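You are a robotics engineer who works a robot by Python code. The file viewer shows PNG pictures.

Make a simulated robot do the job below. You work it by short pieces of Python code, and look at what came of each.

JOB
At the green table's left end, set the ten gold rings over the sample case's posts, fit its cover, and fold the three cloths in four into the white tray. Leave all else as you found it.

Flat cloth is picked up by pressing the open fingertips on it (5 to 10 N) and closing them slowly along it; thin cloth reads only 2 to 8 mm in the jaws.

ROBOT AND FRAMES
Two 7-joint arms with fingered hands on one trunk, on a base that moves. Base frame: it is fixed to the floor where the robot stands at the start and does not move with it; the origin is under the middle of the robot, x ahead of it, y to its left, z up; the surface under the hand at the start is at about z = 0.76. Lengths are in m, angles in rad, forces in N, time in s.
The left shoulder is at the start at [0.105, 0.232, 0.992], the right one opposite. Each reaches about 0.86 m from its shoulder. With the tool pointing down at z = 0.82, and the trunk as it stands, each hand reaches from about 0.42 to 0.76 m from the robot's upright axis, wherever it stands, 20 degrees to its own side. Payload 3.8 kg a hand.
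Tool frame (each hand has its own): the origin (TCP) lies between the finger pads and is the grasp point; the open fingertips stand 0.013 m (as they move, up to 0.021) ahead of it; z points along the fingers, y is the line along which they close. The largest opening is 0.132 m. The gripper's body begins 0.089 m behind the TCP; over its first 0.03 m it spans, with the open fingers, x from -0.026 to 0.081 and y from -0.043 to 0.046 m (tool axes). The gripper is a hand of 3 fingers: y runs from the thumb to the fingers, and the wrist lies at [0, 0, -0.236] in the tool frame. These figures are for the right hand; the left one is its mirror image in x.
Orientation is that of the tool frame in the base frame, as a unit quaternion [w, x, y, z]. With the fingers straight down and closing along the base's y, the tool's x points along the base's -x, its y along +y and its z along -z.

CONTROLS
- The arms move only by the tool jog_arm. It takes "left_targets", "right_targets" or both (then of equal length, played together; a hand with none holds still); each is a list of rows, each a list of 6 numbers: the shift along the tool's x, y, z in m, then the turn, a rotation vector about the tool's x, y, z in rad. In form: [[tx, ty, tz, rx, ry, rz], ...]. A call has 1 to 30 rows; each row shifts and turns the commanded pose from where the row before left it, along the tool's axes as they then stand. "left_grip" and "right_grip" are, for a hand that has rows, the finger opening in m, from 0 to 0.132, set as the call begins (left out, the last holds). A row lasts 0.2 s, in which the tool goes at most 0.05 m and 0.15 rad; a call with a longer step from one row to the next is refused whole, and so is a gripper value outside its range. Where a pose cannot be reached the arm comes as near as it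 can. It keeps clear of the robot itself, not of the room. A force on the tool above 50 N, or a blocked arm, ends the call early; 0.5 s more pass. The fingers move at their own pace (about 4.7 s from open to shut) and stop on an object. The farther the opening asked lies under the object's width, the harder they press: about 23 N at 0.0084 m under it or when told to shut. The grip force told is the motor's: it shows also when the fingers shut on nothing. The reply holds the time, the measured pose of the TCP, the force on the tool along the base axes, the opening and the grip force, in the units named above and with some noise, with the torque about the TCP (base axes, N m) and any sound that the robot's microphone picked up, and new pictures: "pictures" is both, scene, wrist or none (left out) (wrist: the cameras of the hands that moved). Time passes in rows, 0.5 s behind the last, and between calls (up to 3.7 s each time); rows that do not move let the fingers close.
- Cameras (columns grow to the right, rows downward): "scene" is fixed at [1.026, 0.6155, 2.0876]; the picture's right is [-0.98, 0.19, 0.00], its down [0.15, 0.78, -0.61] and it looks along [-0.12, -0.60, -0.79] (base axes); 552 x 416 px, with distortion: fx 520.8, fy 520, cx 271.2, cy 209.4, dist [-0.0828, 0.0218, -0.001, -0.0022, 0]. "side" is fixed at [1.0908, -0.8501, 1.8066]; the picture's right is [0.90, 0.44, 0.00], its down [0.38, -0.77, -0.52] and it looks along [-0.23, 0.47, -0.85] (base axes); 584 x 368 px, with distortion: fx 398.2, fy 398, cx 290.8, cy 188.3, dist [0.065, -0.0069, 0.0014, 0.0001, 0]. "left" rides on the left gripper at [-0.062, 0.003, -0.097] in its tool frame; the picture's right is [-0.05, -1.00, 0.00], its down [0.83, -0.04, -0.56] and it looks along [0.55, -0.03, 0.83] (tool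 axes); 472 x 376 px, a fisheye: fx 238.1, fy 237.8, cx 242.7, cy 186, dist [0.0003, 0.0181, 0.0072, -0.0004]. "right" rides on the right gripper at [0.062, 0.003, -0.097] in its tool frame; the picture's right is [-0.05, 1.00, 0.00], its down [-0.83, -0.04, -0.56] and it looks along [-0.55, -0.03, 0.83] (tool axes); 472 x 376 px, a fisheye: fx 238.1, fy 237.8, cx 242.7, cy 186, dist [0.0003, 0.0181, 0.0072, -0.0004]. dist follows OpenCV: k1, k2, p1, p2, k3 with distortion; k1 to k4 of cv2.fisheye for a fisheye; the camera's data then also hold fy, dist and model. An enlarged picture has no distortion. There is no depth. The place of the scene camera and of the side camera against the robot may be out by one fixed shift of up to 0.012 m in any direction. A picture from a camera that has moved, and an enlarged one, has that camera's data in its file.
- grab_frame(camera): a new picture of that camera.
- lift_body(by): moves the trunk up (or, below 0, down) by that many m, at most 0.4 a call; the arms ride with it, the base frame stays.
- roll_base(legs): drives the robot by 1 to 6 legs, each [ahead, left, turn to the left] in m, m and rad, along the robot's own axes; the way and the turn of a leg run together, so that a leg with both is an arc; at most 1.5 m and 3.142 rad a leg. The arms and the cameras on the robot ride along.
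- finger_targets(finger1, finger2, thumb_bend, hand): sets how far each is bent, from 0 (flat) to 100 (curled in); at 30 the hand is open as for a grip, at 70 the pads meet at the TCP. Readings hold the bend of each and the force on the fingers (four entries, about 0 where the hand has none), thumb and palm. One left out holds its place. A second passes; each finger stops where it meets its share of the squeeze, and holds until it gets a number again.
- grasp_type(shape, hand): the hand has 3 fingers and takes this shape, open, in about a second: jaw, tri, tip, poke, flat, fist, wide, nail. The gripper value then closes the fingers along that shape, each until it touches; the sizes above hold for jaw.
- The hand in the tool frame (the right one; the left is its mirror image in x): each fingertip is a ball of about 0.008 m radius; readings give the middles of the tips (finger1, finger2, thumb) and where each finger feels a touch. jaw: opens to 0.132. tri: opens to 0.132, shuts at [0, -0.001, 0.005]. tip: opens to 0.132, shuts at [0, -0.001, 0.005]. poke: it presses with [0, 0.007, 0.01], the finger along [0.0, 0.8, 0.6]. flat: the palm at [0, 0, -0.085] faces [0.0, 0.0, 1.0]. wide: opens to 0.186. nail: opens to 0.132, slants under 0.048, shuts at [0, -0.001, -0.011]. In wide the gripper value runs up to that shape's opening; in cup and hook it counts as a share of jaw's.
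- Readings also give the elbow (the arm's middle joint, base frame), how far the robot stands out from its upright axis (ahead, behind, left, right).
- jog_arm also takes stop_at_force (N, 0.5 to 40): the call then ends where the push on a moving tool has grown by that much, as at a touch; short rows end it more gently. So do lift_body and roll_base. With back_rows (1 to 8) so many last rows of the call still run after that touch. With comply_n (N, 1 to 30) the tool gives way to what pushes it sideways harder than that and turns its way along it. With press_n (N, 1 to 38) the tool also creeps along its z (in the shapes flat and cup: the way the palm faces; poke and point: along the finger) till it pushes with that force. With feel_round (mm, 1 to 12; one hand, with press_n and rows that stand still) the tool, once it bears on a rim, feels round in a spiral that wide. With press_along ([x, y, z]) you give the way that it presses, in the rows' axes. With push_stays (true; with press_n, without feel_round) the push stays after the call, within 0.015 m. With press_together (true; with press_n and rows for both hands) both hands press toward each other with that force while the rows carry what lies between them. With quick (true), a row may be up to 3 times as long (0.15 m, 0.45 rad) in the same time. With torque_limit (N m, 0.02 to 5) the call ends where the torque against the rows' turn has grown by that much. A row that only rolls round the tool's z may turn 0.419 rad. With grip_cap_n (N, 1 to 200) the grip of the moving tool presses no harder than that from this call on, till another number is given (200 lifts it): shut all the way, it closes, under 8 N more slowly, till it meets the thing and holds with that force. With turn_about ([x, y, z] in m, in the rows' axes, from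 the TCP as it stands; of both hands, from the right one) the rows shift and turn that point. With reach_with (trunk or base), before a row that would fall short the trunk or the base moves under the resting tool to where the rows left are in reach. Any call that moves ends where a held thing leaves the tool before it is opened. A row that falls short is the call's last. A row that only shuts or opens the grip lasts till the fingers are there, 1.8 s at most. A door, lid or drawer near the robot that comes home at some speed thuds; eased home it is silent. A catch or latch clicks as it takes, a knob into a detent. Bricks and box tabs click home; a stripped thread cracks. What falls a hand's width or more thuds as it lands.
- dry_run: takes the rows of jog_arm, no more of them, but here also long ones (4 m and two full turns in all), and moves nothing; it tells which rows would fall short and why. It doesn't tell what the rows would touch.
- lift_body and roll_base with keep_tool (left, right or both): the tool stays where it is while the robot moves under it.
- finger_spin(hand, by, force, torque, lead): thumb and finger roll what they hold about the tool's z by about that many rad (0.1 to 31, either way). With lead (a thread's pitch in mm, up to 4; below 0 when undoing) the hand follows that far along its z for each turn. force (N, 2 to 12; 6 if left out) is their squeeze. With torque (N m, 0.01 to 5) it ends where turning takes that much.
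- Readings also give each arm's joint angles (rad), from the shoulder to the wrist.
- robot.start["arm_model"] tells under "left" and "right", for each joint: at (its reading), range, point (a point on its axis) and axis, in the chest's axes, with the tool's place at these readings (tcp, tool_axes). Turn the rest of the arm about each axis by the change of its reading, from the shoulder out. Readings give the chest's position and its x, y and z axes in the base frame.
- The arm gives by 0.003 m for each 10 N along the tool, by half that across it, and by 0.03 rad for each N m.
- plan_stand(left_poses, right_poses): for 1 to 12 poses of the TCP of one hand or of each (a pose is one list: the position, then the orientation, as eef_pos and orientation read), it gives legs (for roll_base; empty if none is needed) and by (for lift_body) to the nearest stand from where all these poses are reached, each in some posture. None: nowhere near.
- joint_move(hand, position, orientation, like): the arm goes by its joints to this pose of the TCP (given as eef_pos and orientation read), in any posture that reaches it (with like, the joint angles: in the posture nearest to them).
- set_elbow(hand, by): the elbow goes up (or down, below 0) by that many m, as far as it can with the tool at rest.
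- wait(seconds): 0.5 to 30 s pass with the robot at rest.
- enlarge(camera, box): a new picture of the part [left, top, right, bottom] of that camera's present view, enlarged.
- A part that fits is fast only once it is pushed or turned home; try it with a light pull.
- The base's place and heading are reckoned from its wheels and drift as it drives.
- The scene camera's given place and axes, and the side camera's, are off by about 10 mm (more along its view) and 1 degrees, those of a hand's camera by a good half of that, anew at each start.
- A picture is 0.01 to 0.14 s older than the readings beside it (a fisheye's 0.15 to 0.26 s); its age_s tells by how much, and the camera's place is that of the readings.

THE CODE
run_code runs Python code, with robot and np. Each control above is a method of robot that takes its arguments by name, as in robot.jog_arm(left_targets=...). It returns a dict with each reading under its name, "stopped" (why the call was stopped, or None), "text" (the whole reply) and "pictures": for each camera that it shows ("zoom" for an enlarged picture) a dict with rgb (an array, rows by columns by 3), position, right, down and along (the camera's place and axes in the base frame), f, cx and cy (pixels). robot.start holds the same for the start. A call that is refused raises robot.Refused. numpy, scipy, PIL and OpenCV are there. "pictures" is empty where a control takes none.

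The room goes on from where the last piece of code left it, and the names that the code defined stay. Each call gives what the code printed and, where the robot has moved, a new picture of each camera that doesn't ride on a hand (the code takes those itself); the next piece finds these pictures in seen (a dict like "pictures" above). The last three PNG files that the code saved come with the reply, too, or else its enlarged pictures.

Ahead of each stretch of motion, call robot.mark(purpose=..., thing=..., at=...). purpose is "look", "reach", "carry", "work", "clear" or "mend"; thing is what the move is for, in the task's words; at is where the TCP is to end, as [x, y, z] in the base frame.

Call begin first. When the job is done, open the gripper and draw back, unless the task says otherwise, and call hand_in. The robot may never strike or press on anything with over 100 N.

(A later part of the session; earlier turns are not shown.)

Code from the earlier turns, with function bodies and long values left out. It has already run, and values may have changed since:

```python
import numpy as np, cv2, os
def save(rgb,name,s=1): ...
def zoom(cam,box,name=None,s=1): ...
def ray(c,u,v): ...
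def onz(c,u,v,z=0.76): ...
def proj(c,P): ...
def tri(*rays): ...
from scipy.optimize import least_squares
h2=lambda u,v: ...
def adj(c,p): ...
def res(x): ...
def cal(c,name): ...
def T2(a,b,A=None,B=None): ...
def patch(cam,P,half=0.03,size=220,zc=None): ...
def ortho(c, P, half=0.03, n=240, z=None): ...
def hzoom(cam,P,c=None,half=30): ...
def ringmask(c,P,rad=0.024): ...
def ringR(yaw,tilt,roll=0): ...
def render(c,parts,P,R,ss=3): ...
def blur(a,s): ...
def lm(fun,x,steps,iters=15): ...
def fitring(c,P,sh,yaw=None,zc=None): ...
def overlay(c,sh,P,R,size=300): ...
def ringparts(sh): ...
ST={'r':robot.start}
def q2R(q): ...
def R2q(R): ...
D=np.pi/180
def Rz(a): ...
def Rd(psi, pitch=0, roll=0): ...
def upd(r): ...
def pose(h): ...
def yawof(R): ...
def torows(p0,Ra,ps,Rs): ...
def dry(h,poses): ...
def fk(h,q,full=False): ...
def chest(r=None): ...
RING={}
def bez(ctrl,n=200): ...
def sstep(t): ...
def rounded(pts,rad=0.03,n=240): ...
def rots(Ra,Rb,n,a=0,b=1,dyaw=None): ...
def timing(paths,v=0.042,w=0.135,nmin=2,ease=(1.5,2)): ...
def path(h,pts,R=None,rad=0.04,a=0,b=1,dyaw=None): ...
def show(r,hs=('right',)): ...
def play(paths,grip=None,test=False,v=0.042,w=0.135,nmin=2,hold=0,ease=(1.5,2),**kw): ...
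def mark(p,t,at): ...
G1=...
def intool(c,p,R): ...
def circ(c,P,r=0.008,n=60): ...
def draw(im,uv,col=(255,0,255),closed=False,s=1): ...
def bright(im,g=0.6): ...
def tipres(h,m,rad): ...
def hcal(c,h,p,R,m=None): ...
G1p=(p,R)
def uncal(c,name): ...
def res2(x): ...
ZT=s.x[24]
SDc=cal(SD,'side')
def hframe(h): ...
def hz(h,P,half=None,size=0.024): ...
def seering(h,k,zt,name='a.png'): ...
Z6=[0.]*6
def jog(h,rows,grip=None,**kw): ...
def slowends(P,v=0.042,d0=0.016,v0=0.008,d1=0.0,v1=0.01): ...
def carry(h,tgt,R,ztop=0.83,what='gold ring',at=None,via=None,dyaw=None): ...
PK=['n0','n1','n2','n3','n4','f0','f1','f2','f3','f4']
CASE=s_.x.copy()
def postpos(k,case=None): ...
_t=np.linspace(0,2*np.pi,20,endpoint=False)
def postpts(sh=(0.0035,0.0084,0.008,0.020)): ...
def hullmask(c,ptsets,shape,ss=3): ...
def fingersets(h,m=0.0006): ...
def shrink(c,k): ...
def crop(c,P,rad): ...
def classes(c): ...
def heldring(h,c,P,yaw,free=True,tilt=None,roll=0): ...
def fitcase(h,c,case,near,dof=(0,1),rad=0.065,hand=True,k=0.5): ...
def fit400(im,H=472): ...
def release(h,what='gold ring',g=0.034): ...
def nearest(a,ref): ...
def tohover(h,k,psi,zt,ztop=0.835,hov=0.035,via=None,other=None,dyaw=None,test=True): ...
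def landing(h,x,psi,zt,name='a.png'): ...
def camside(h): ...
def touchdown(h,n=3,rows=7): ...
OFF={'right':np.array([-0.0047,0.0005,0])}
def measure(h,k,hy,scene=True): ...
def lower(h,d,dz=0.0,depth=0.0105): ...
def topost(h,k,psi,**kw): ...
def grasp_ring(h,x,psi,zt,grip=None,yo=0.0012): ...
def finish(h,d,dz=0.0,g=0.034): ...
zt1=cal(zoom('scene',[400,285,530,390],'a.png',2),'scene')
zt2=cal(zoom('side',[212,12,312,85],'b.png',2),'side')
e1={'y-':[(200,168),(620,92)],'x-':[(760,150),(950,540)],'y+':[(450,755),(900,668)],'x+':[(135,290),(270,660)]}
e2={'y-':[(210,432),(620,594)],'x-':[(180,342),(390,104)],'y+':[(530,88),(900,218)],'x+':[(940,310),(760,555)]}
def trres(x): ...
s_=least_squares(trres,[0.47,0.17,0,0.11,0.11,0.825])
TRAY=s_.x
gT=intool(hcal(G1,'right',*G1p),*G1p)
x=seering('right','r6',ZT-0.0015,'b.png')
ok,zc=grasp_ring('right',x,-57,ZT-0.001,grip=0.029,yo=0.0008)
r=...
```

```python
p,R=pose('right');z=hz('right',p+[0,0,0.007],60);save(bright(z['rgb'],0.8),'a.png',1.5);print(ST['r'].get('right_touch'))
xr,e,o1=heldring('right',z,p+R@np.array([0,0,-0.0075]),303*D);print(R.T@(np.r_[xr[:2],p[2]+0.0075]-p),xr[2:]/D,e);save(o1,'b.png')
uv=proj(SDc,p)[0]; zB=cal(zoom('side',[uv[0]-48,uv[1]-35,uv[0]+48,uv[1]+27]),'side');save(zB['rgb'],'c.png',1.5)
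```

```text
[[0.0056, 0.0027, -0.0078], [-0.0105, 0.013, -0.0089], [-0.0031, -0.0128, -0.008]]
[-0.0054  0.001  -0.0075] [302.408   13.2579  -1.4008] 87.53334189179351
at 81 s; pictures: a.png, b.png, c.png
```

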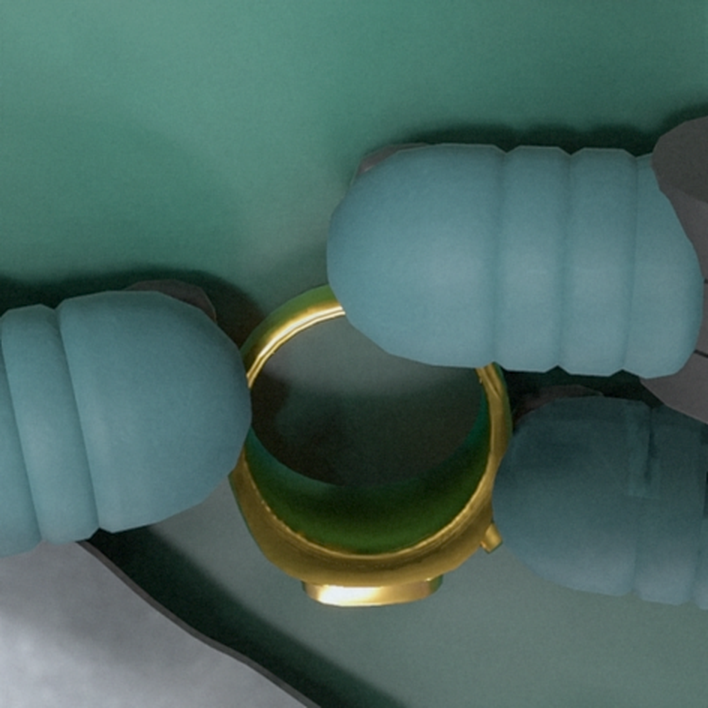

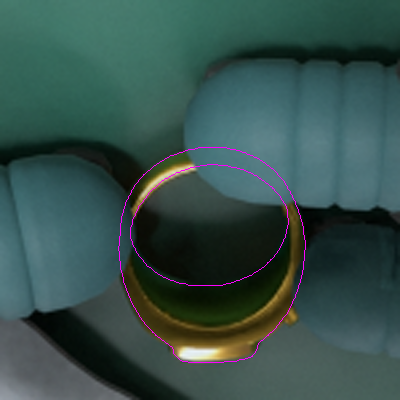

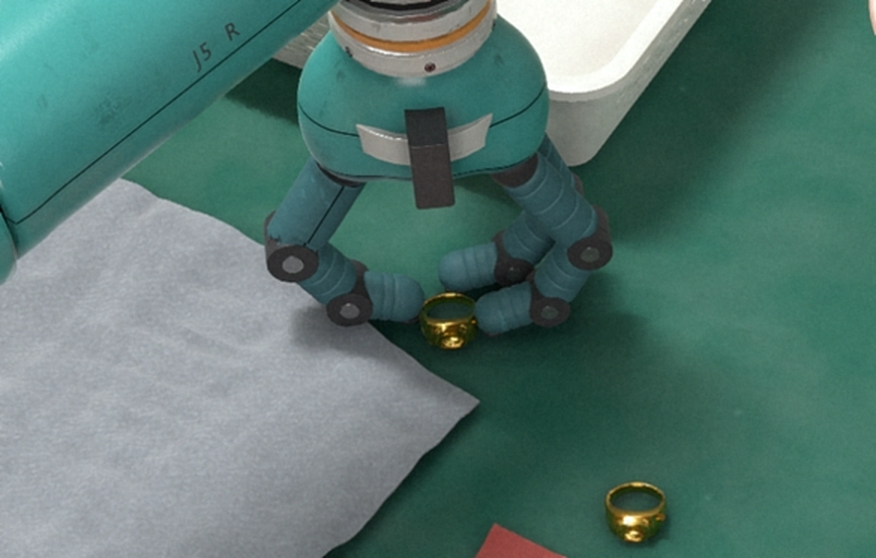

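```python
def topost(h,k,psi,rt=None,**kw):
    rt=np.array([0.0008*camside(h),0,0]) if rt is None else np.array(rt)
    R=Rd(psi);t=postpos(k)+OFF[h]-R@rt;t[2]+=0.0125
    return carry(h,t,R,at=t-[0,0,0.025],**kw)
def measure(h,k,hy,rt=(0,0,-0.0075),dof=(0,1)):
    p,R=pose(h);z=hz(h,p,80);Pr=p+R@np.array(rt)
    xr,e,o1=heldring(h,z,Pr,hy*D);rt=R.T@(np.r_[xr[:2],Pr[2]]-p);print('held ring in tool mm',rt*1000,'yaw,tilt,roll',xr[2:]/D,round(e))
    c0=CASE.copy();c0[:3]+=OFF[h]
    xc,e,o2,m2=fitcase(h,z,c0,postpos(k,c0),rad=0.085,dof=dof);d=(xr[:2]-postpos(k,xc)[:2]);print('hand: case shift',(xc-CASE)*1000,round(e),'ring-post',d*1000)
    save(np.hstack([fit400(o1),fit400(o2)]),'a.png',1.3);return d
r=topost('right','f3',-49,rt=[-0.0054,0.001,0])
print(r['right_fingertips'])
d=measure('right','f3',311,rt=(-0.0054,0.001,-0.0075))
```

```text
t=84.9 right p=[0.6439, -0.4257, 0.8012] yaw=-49.1 z=[ 0.    -0.004 -1.   ] F=[0.1, -0.1, 0.0] w=0.0099 gf=3.3 ff=[0.0, 3.0, 0.1, 0.0, 3.0, 0.1] stop=None
  | right joints allow a turn about the tool's z of: [3.491, -2.443]
[[0.0114, 0.004, -0.0126], [-0.0125, 0.0175, -0.0114], [-0.0002, -0.0169, -0.0124]]
held ring in tool mm [-1.4411  1.7587 -7.5159] yaw,tilt,roll [299.5862  15.8133   3.9421] 181
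hand: case shift [-2.9126  0.2035 -1.8     0.    ] 238 ring-post [-3.4477  2.8477]
at 85 s; pictures: scene, side, a.png
```

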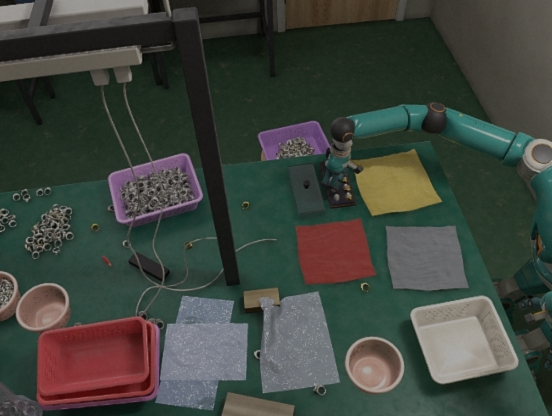

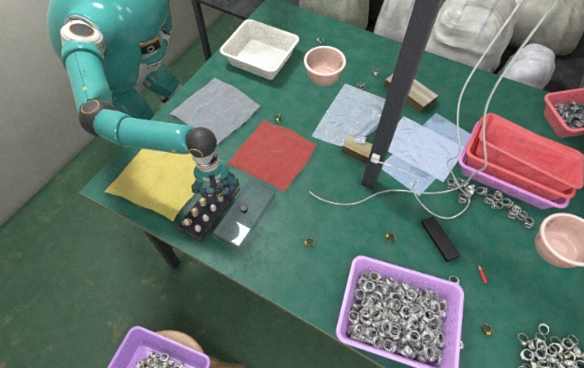

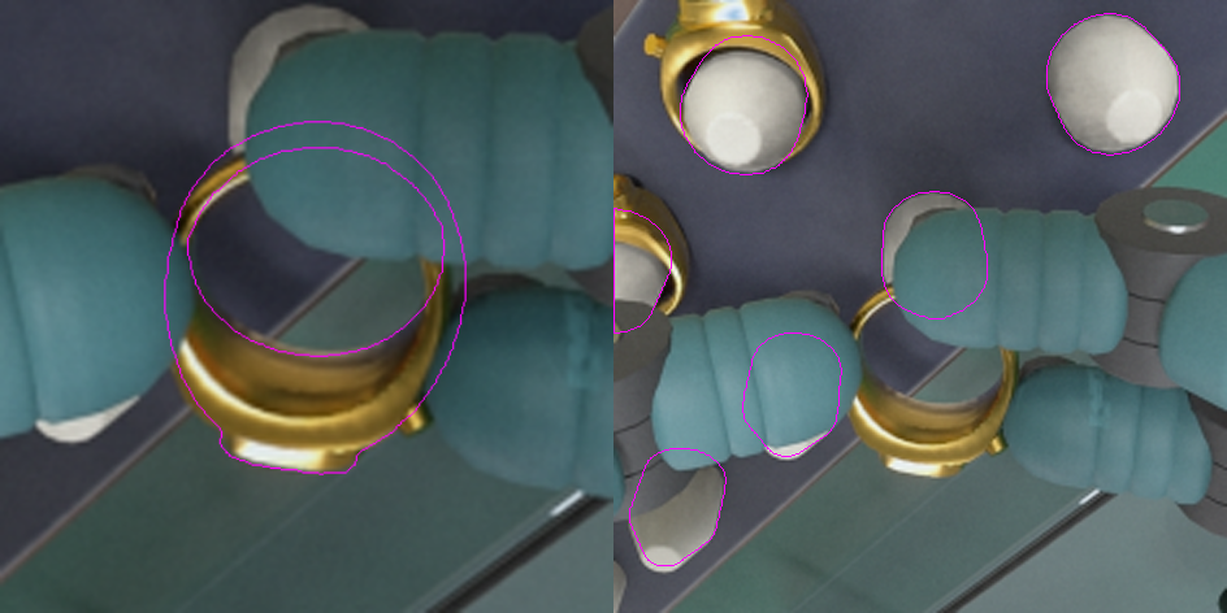

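```python
p,R=pose('right');z=hz('right',p,80);print(ST['r'].get('right_touch'))
for zz in(-0.0075,-0.005,-0.003,-0.001,0.001,0.003):
    Pr=p+R@np.array([-0.004,0.001,zz]);xr,e,o1=heldring('right',z,Pr,300*D);print(zz,R.T@(np.r_[xr[:2],Pr[2]]-p)*1000,xr[2:]/D,e)
uv=proj(SDc,p)[0]; zB=cal(zoom('side',[uv[0]-48,uv[1]-35,uv[0]+48,uv[1]+27]),'side');save(crop(zB,p,0.05)['rgb'],'c.png',4)
zA=patch('scene',p);save(bright(crop(zA,p,0.05)['rgb'],0.8),'b.png',4)
```

```text
[None, [-0.0082, 0.0119, -0.005], [-0.0049, -0.0109, -0.0039]]
-0.0075 [-1.4198  1.8185 -7.5113] [299.12    16.0458   3.9452] 180.65245917594186
-0.005 [-3.8945  1.1403 -5.0008] [304.1856  13.9576   6.7357] 178.94437202620963
-0.003 [-5.6557  0.8819 -2.9939] [307.3348  14.1082   7.9523] 190.0427400819009
-0.001 [-7.2324  0.5667 -0.9875] [318.5501  15.976    7.2075] 238.2426240403544
0.001 [-8.6389  0.6976  1.017 ] [316.1848  17.0898   6.126 ] 299.29657542488053
0.003 [-10.699   -0.3963   3.0272] [341.4428  20.626    8.549 ] 274.25790347489493
at 85 s; pictures: c.png, b.png
```

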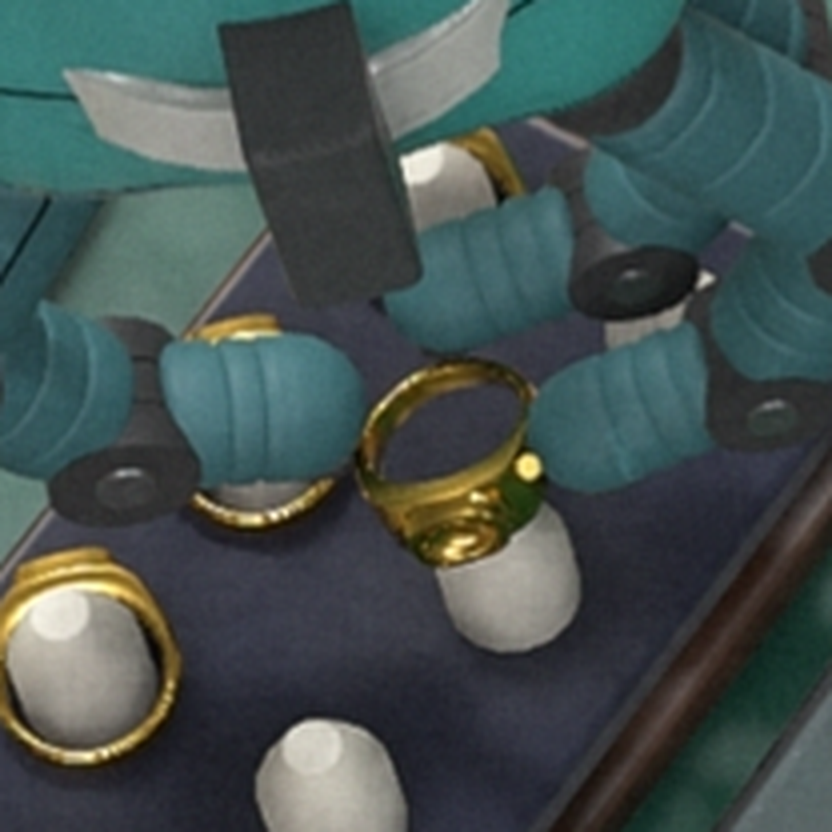

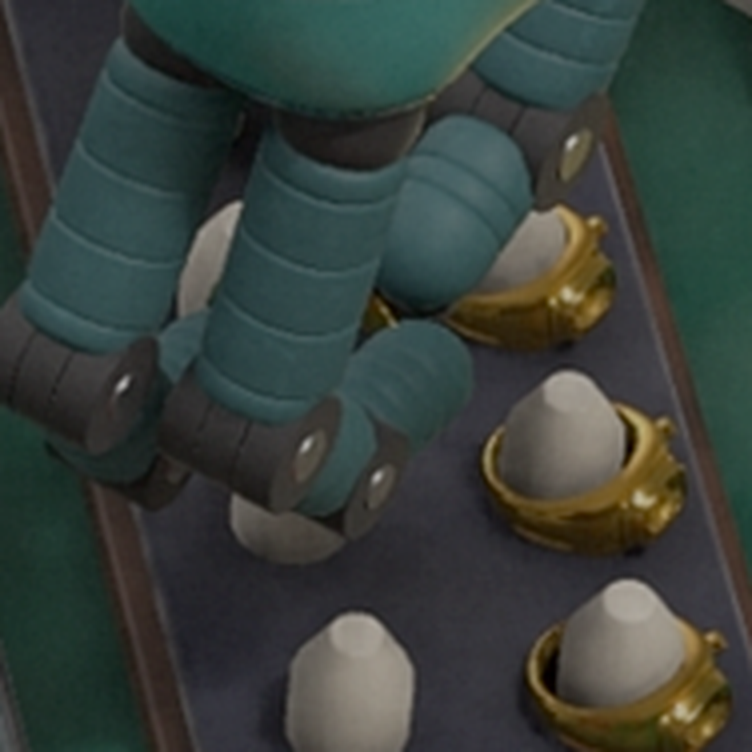

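```python
d=measure('right','f3',307,rt=(-0.0055,0.001,-0.003))
finish('right',d,dz=-0.003)
```

```text
held ring in tool mm [-5.6558  0.7977 -2.9989] yaw,tilt,roll [307.9006  14.0038   8.0249] 196
hand: case shift [-2.8999  0.2043 -1.8     0.    ] 245 ring-post [-1.4288 -0.9893]
t=86.4 right p=[0.6457, -0.4245, 0.7786] yaw=-49.1 z=[ 0.    -0.004 -1.   ] F=[-0.1, -0.4, 0.3] w=0.0099 gf=3.0 ff=[0.4, 2.8, 0.0, 0.0, 3.0, 0.0] stop=None
  | right joints allow a turn about the tool's z of: [3.491, -2.443]
t=88.2 right p=[0.6457, -0.4243, 0.7791] yaw=-49.1 z=[ 0.    -0.004 -1.   ] F=[0.1, 0.0, 0.7] w=0.0344 gf=0.0 ff=[0.1, 0.0, 0.0, 0.0, 0.8, 0.1] stop=None
  | right joints allow a turn about the tool's z of: [3.491, -2.443]
at 88 s; pictures: scene, side, a.png, c.png
```

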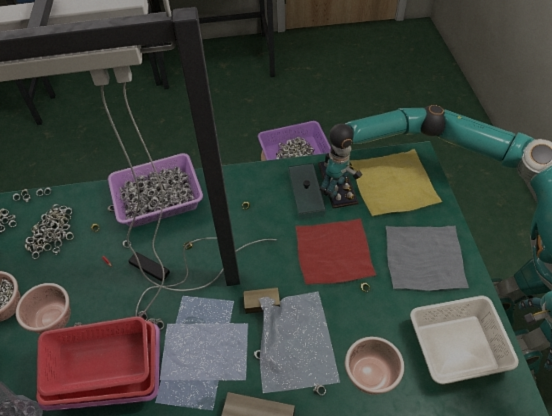

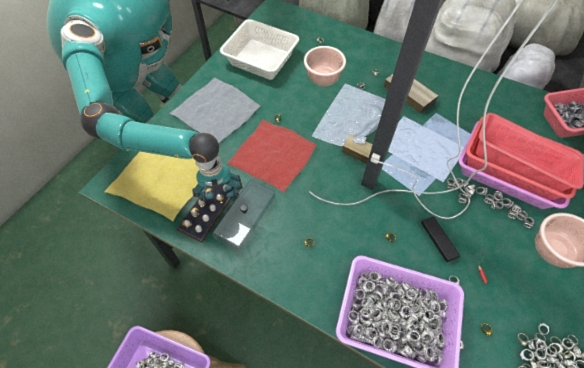

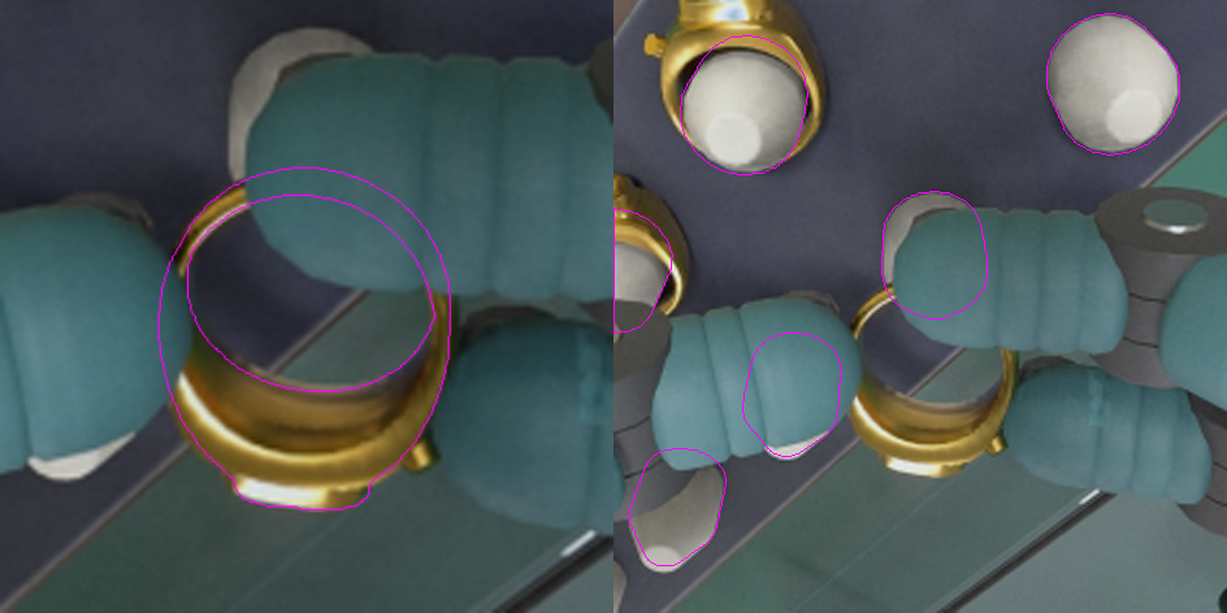

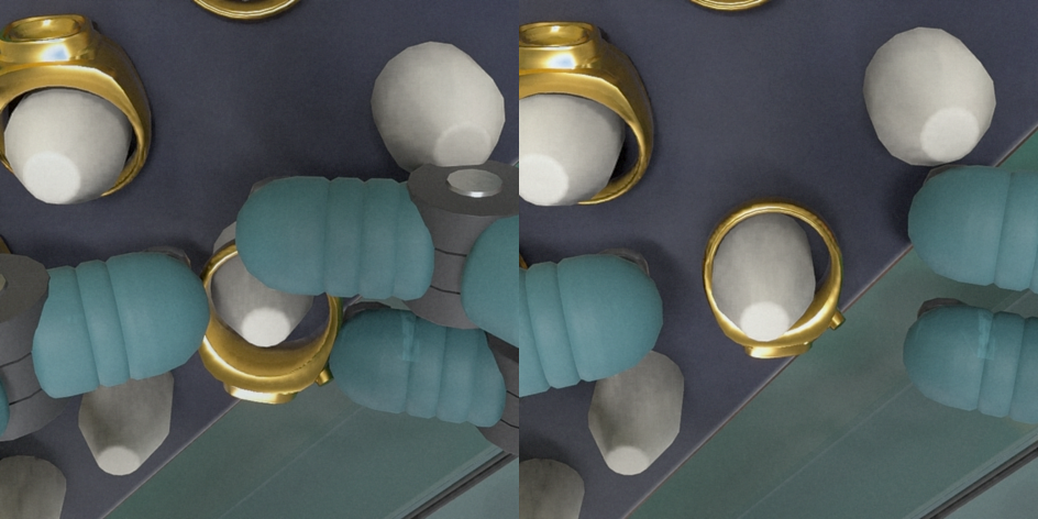

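```python
r=tohover('right','r7',-68,ZT-0.002)
if r:
    x=seering('right','r7',ZT-0.003,'b.png');landing('right',x,x[2]-360,ZT-0.003)
```

```text
12 rows: every row is in reach
t=91.3 right p=[0.6594, -0.0626, 0.7893] yaw=-67.6 z=[-0.001 -0.002 -1.   ] F=[0.1, -0.2, 0.0] w=0.0343 gf=0.1 ff=[0.0, 0.0, 0.1, 0.0, 0.0, 0.0] stop=None
  | right joints allow a turn about the tool's z of: [2.618, -3.316]
ring r7 seen [ 0.6582 -0.0635] 292.9 err 131.4 shift mm [-2.3005 -0.4384]
at 91 s; pictures: scene, side, b.png, a.png
```

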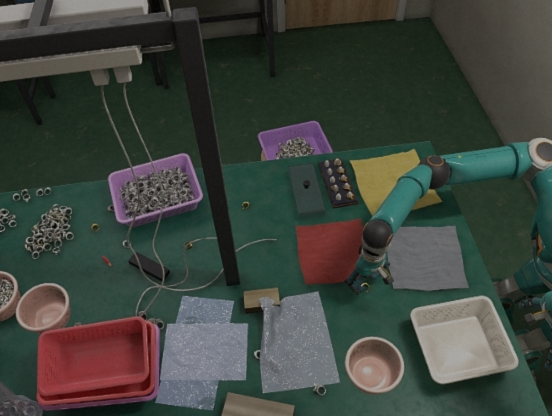

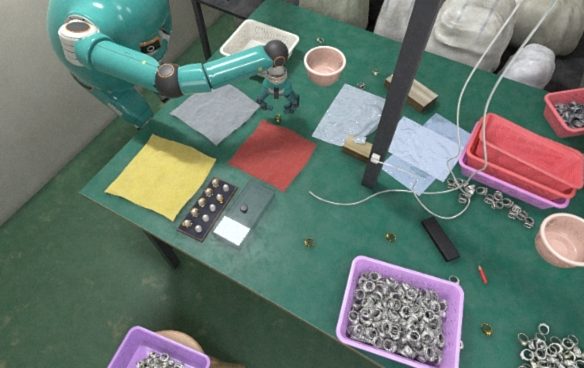

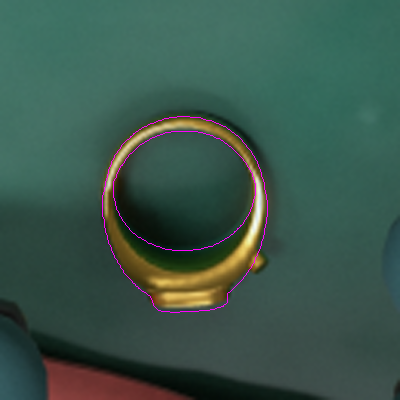

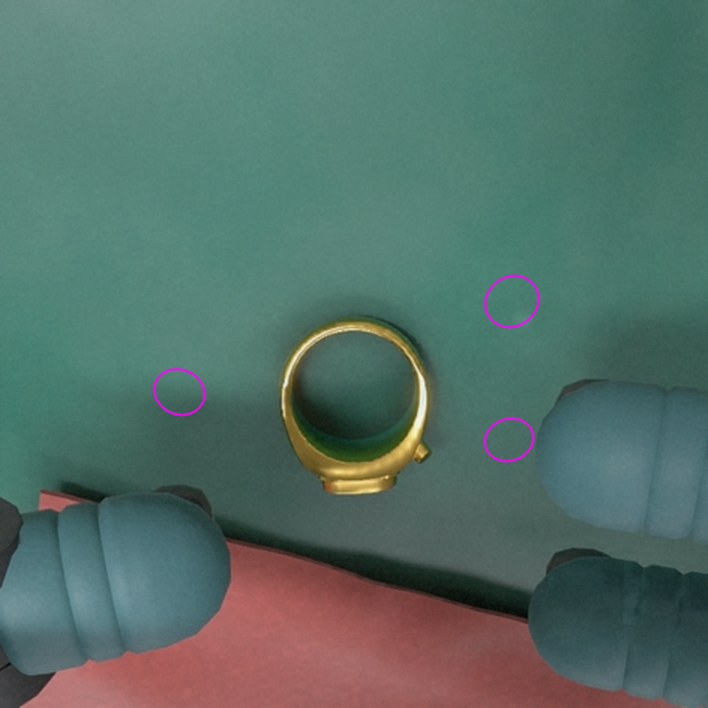

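```python
def grasp_ring(h,x,psi,zt,grip=None,yo=0.0012,xo=0.0):
    R=Rd(psi);g=np.r_[x[:2],zt+0.0005]-R@np.array([xo,yo,0])
    mark('reach','gold ring',g-[0,0,0.0035])
    play({h:path(h,[g+[0,0,0.018],g],R,rad=0.015,b=0.6)},v=0.015,grip=None if grip is None else {h:grip})
    r=touchdown(h);zc=r[h+'_eef_pos'][2]+0.003
    p,R=pose(h);z=hz(h,p+[0,0,0.007],60);xr,e,o1=heldring(h,z,p+R@np.array([0,0,-0.0075]),x[2]*D);rt=R.T@(np.r_[xr[:2],p[2]+0.0075]-p);print('before closing, ring in tool',rt*1000,xr[2:]/D,e)
    if abs(rt[0]-xo)>0.003: save(o1,'b.png');return False,zc
    r=jog(h,[Z6]*4,grip=0.0,press_n=3,grip_cap_n=5)
    print('table z',zc,'tips',r[h+'_fingertips'])
    z=hz(h,p+[0,0,0.007],60);save(np.hstack([fit400(o1),bright(z['rgb'],0.8)]),'b.png')
    ok=0.0125<r[h+'_grip_width']<0.021 and r[h+'_grip_force']>3
    return ok,zc
ok,zc=grasp_ring('right',x,-67,ZT-0.003,xo=0.002)
if ok:
    r=topost('right','f4',-49)
    d=measure('right','f4',311)
```

```text
t=92.7 right p=[0.6584, -0.066, 0.7525] yaw=-67.6 z=[-0.002  0.001 -1.   ] F=[0.3, -0.1, 0.1] w=0.0343 gf=0.1 ff=[0.0, 0.0, 0.0, 0.1, 0.1, 0.0] stop=None
  | right joints allow a turn about the tool's z of: [2.618, -3.316]
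t=94.2 right p=[0.6591, -0.0658, 0.7507] yaw=-67.6 z=[ 0.001  0.002 -1.   ] F=[1.1, -0.1, 2.9] w=0.0343 gf=0.0 ff=[0.5, 1.5, 0.0, 0.0, 0.7, 0.0] stop=None
  | right joints allow a turn about the tool's z of: [2.618, -3.316]
before closing, ring in tool [ 1.7101 -0.2067 -7.4985] [293.5785  12.6894   2.5769] 156.94972359284765
t=96.3 right p=[0.6586, -0.0658, 0.7506] yaw=-67.6 z=[-0.002  0.001 -1.   ] F=[0.5, -0.4, 3.1] w=0.0154 gf=5.3 ff=[2.8, 3.3, 0.0, 0.0, 5.2, 0.1] stop=None
  | right joints allow a turn about the tool's z of: [2.618, -3.316]
table z 0.7537 tips [[0.0111, 0.0142, -0.0107], [-0.0122, 0.015, -0.011], [0.0, -0.0195, -0.0119]]
t=99.6 right p=[0.6525, -0.3918, 0.7986] yaw=-48.9 z=[ 0.001  0.002 -1.   ] F=[0.2, -0.1, 0.0] w=0.0147 gf=4.9 ff=[2.1, 2.4, 0.0, 0.0, 4.2, 0.0] stop=None
  | right joints allow a turn about the tool's z of: [3.491, -2.443]
held ring in tool mm [ 1.049   0.0961 -7.499 ] yaw,tilt,roll [321.534   18.1554  -8.3819] 115
hand: case shift [-8.1434 -1.0149 -1.8     0.    ] 490 ring-post [5.0397 1.4924]
at 100 s; pictures: scene, side, b.png, a.png
```

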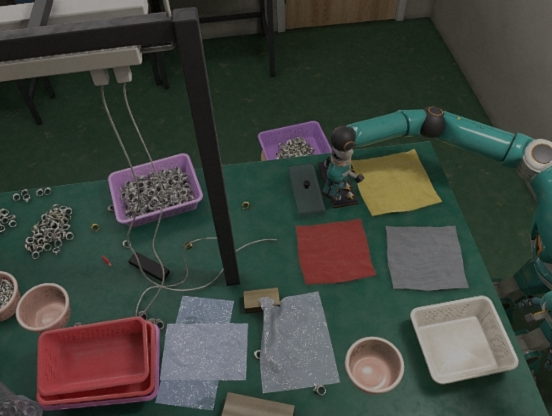

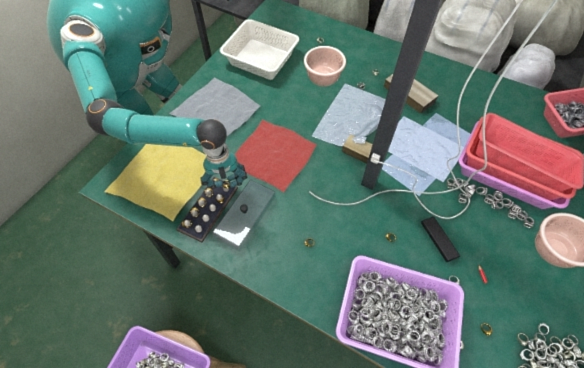

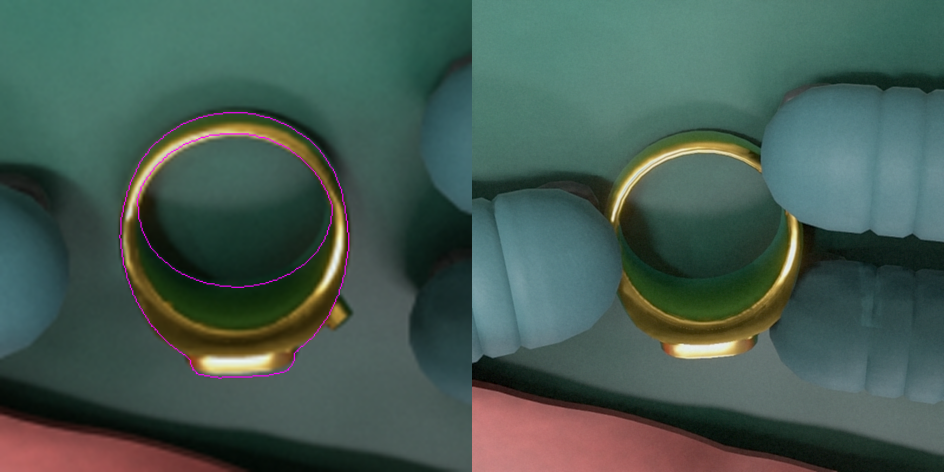

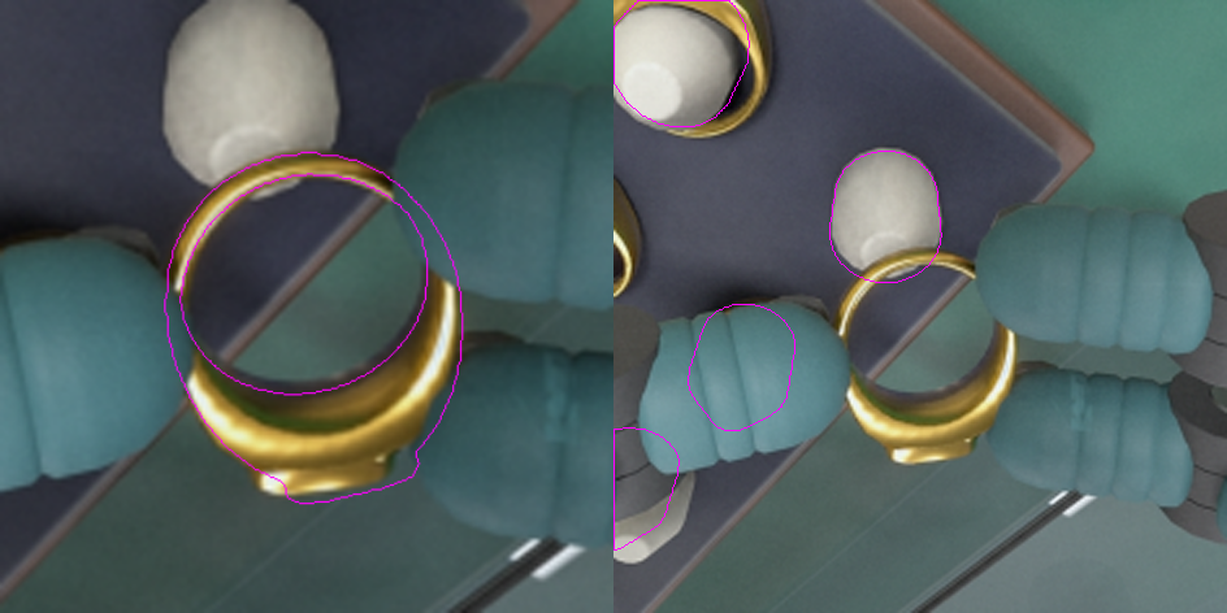

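```python
p,R=pose('right');z=hz('right',p,100);c0=CASE.copy();c0[:3]+=OFF['right'];c0[0]-=0.003;c0[3]+=0.03
xc,e,o,m=fitcase('right',z,c0,postpos('f4'),dof=(0,1,3),rad=0.13);xc,e,o,m=fitcase('right',z,xc,postpos('f4'),dof=(0,1,3),rad=0.13);print((xc-CASE)*1000,e,(postpos('f4',xc)-postpos('f4'))*1000)
uv=proj(SDc,CASE[:3])[0]; zB=cal(zoom('side',[uv[0]-48,uv[1]-31,uv[0]+48,uv[1]+31]),'side');im=bright(zB['rgb'],0.9).copy()
for k in PK:
    draw(im,proj(zB,postpos(k)+0.0035*np.stack([np.cos(_t),np.sin(_t),0*_t],1)),(255,0,0),True)
    draw(im,proj(zB,postpos(k,xc)-OFF['right']+0.0035*np.stack([np.cos(_t),np.sin(_t),0*_t],1)),(0,0,255),True)
save(im,'b.png',2);save(np.hstack([fit400(o),fit400(m)]),'a.png',1.3)
```

```text
[-3.8053 -1.809  -1.8    58.5023] 165.9639129638672 [-8.1263 -0.5598 -1.8   ]
at 100 s; pictures: b.png, a.png
```

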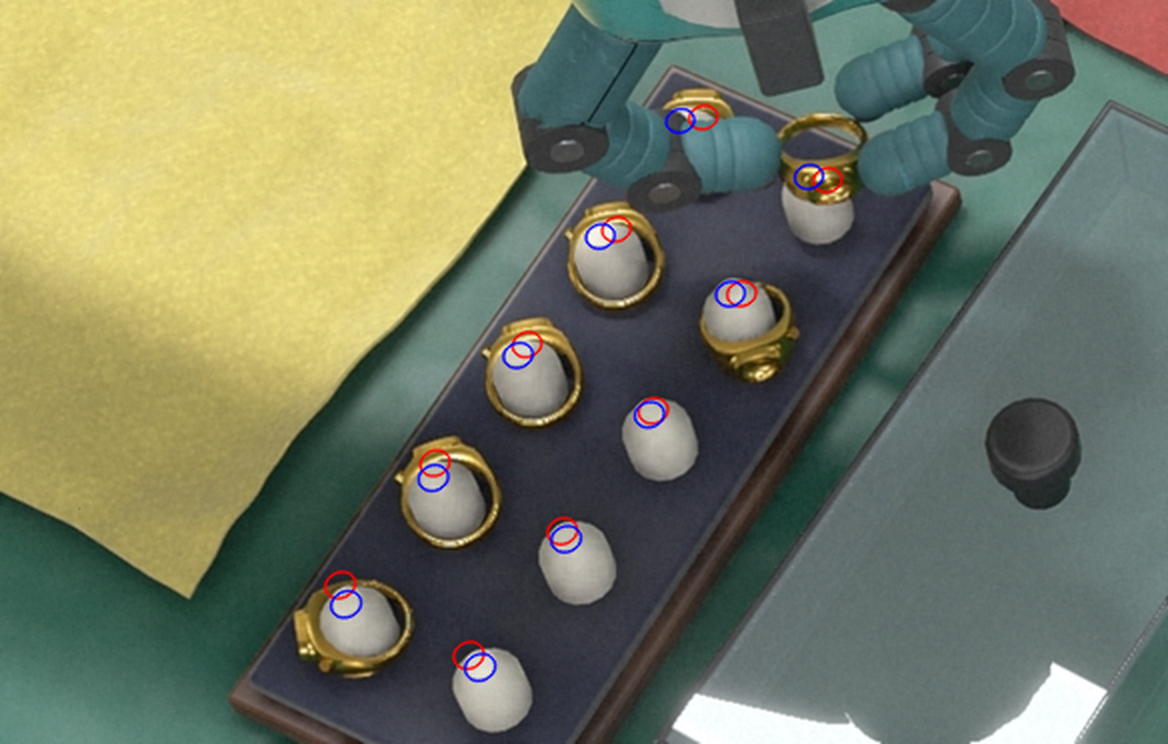

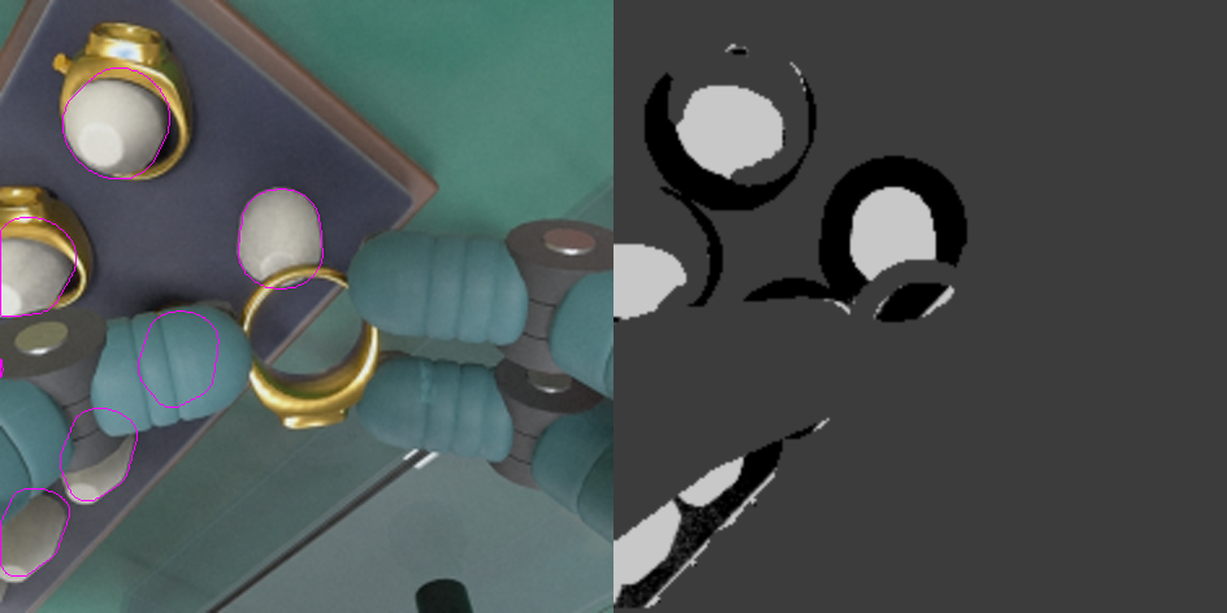

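```python
CASE=xc.copy();CASE[:3]-=OFF['right']
def finish(h,d,dz=0.0,g=0.034,depth=0.0105):
    r,im=lower(h,d,dz,depth);ims=[im];ok=not r['stopped'] and abs(r[h+'_ft_force'][2])<2
    if ok: ims.append(release(h,g=g))
    save(np.hstack(ims),'c.png',1.1);return ok
d=measure('right','f4',315)
finish('right',d,g=0.024,depth=0.0075)
```

```text
held ring in tool mm [ 1.0534  0.075  -7.499 ] yaw,tilt,roll [321.2558  18.2444  -8.1335] 116
hand: case shift [-3.7433  0.7593 -1.8     0.    ] 173 ring-post [5.247  0.8675]
t=101.1 right p=[0.648, -0.3926, 0.7793] yaw=-49.0 z=[ 0.001  0.002 -1.   ] F=[0.0, -0.1, 0.2] w=0.015 gf=4.4 ff=[2.6, 3.2, 0.0, 0.0, 5.5, 0.0] stop=None
  | right joints allow a turn about the tool's z of: [3.316, -2.443]
t=102.1 right p=[0.6479, -0.3926, 0.7794] yaw=-48.9 z=[ 0.001  0.002 -1.   ] F=[0.3, -0.2, 0.1] w=0.0227 gf=0.0 ff=[0.0, 0.0, 0.0, 0.0, 0.1, 0.0] stop=None
  | right joints allow a turn about the tool's z of: [3.316, -2.443]
at 102 s; pictures: scene, side, a.png, c.png
```

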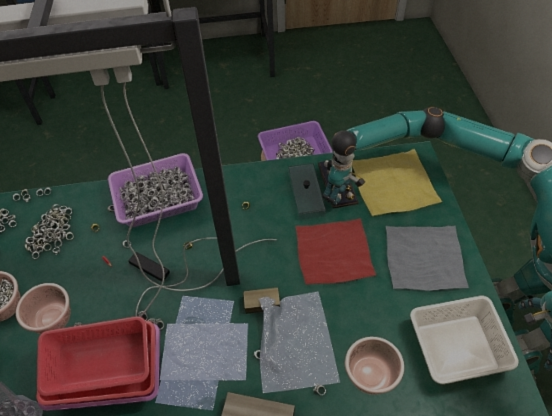

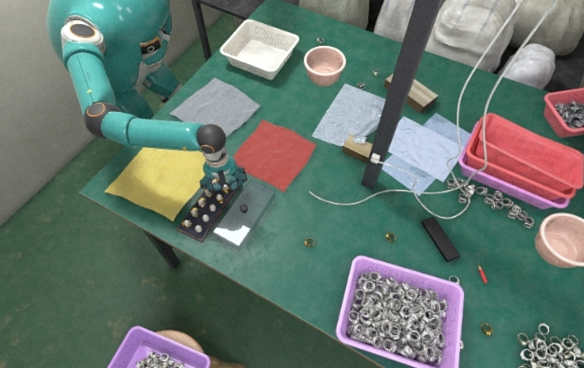

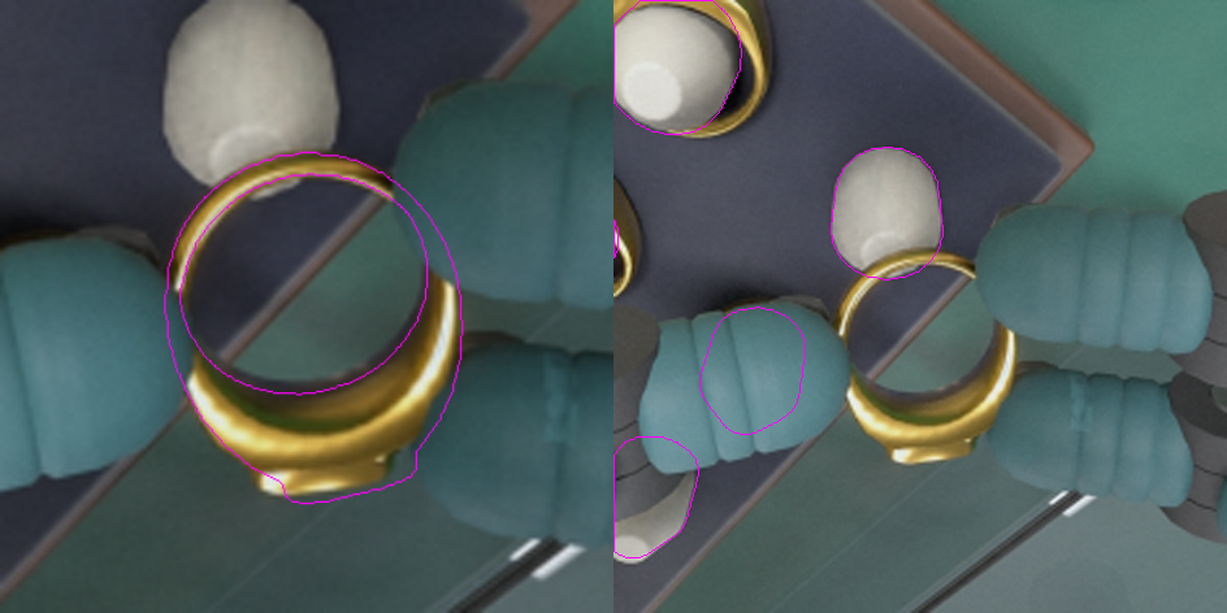

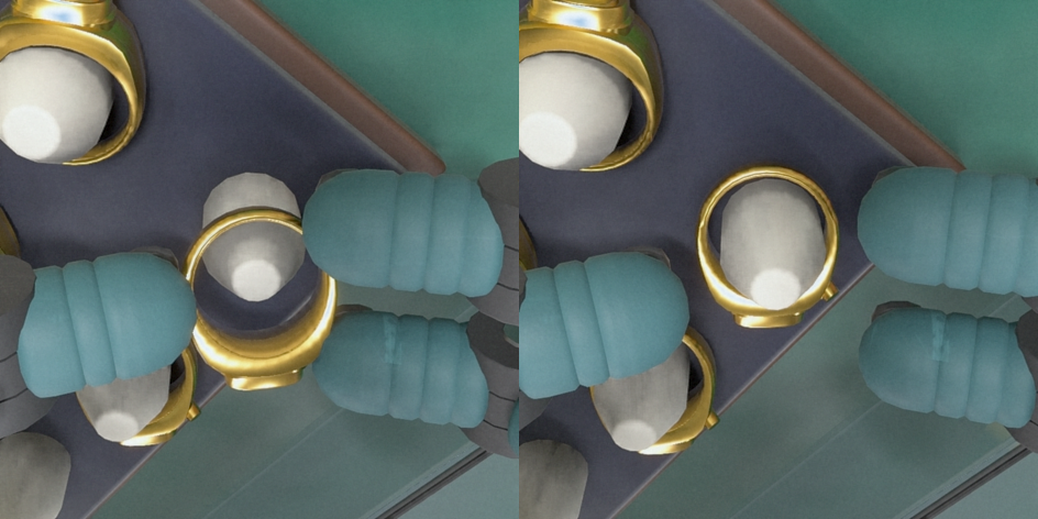

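```python
za=cal(zoom('scene',[0,0,300,226],'a.png',2),'scene')
zb=cal(zoom('side',[0,200,270,368],'b.png',2),'side')
zc_=cal(zoom('scene',[250,0,552,226],'c.png',2),'scene')
```

```text
at 102 s; pictures: a.png, b.png, c.png
```

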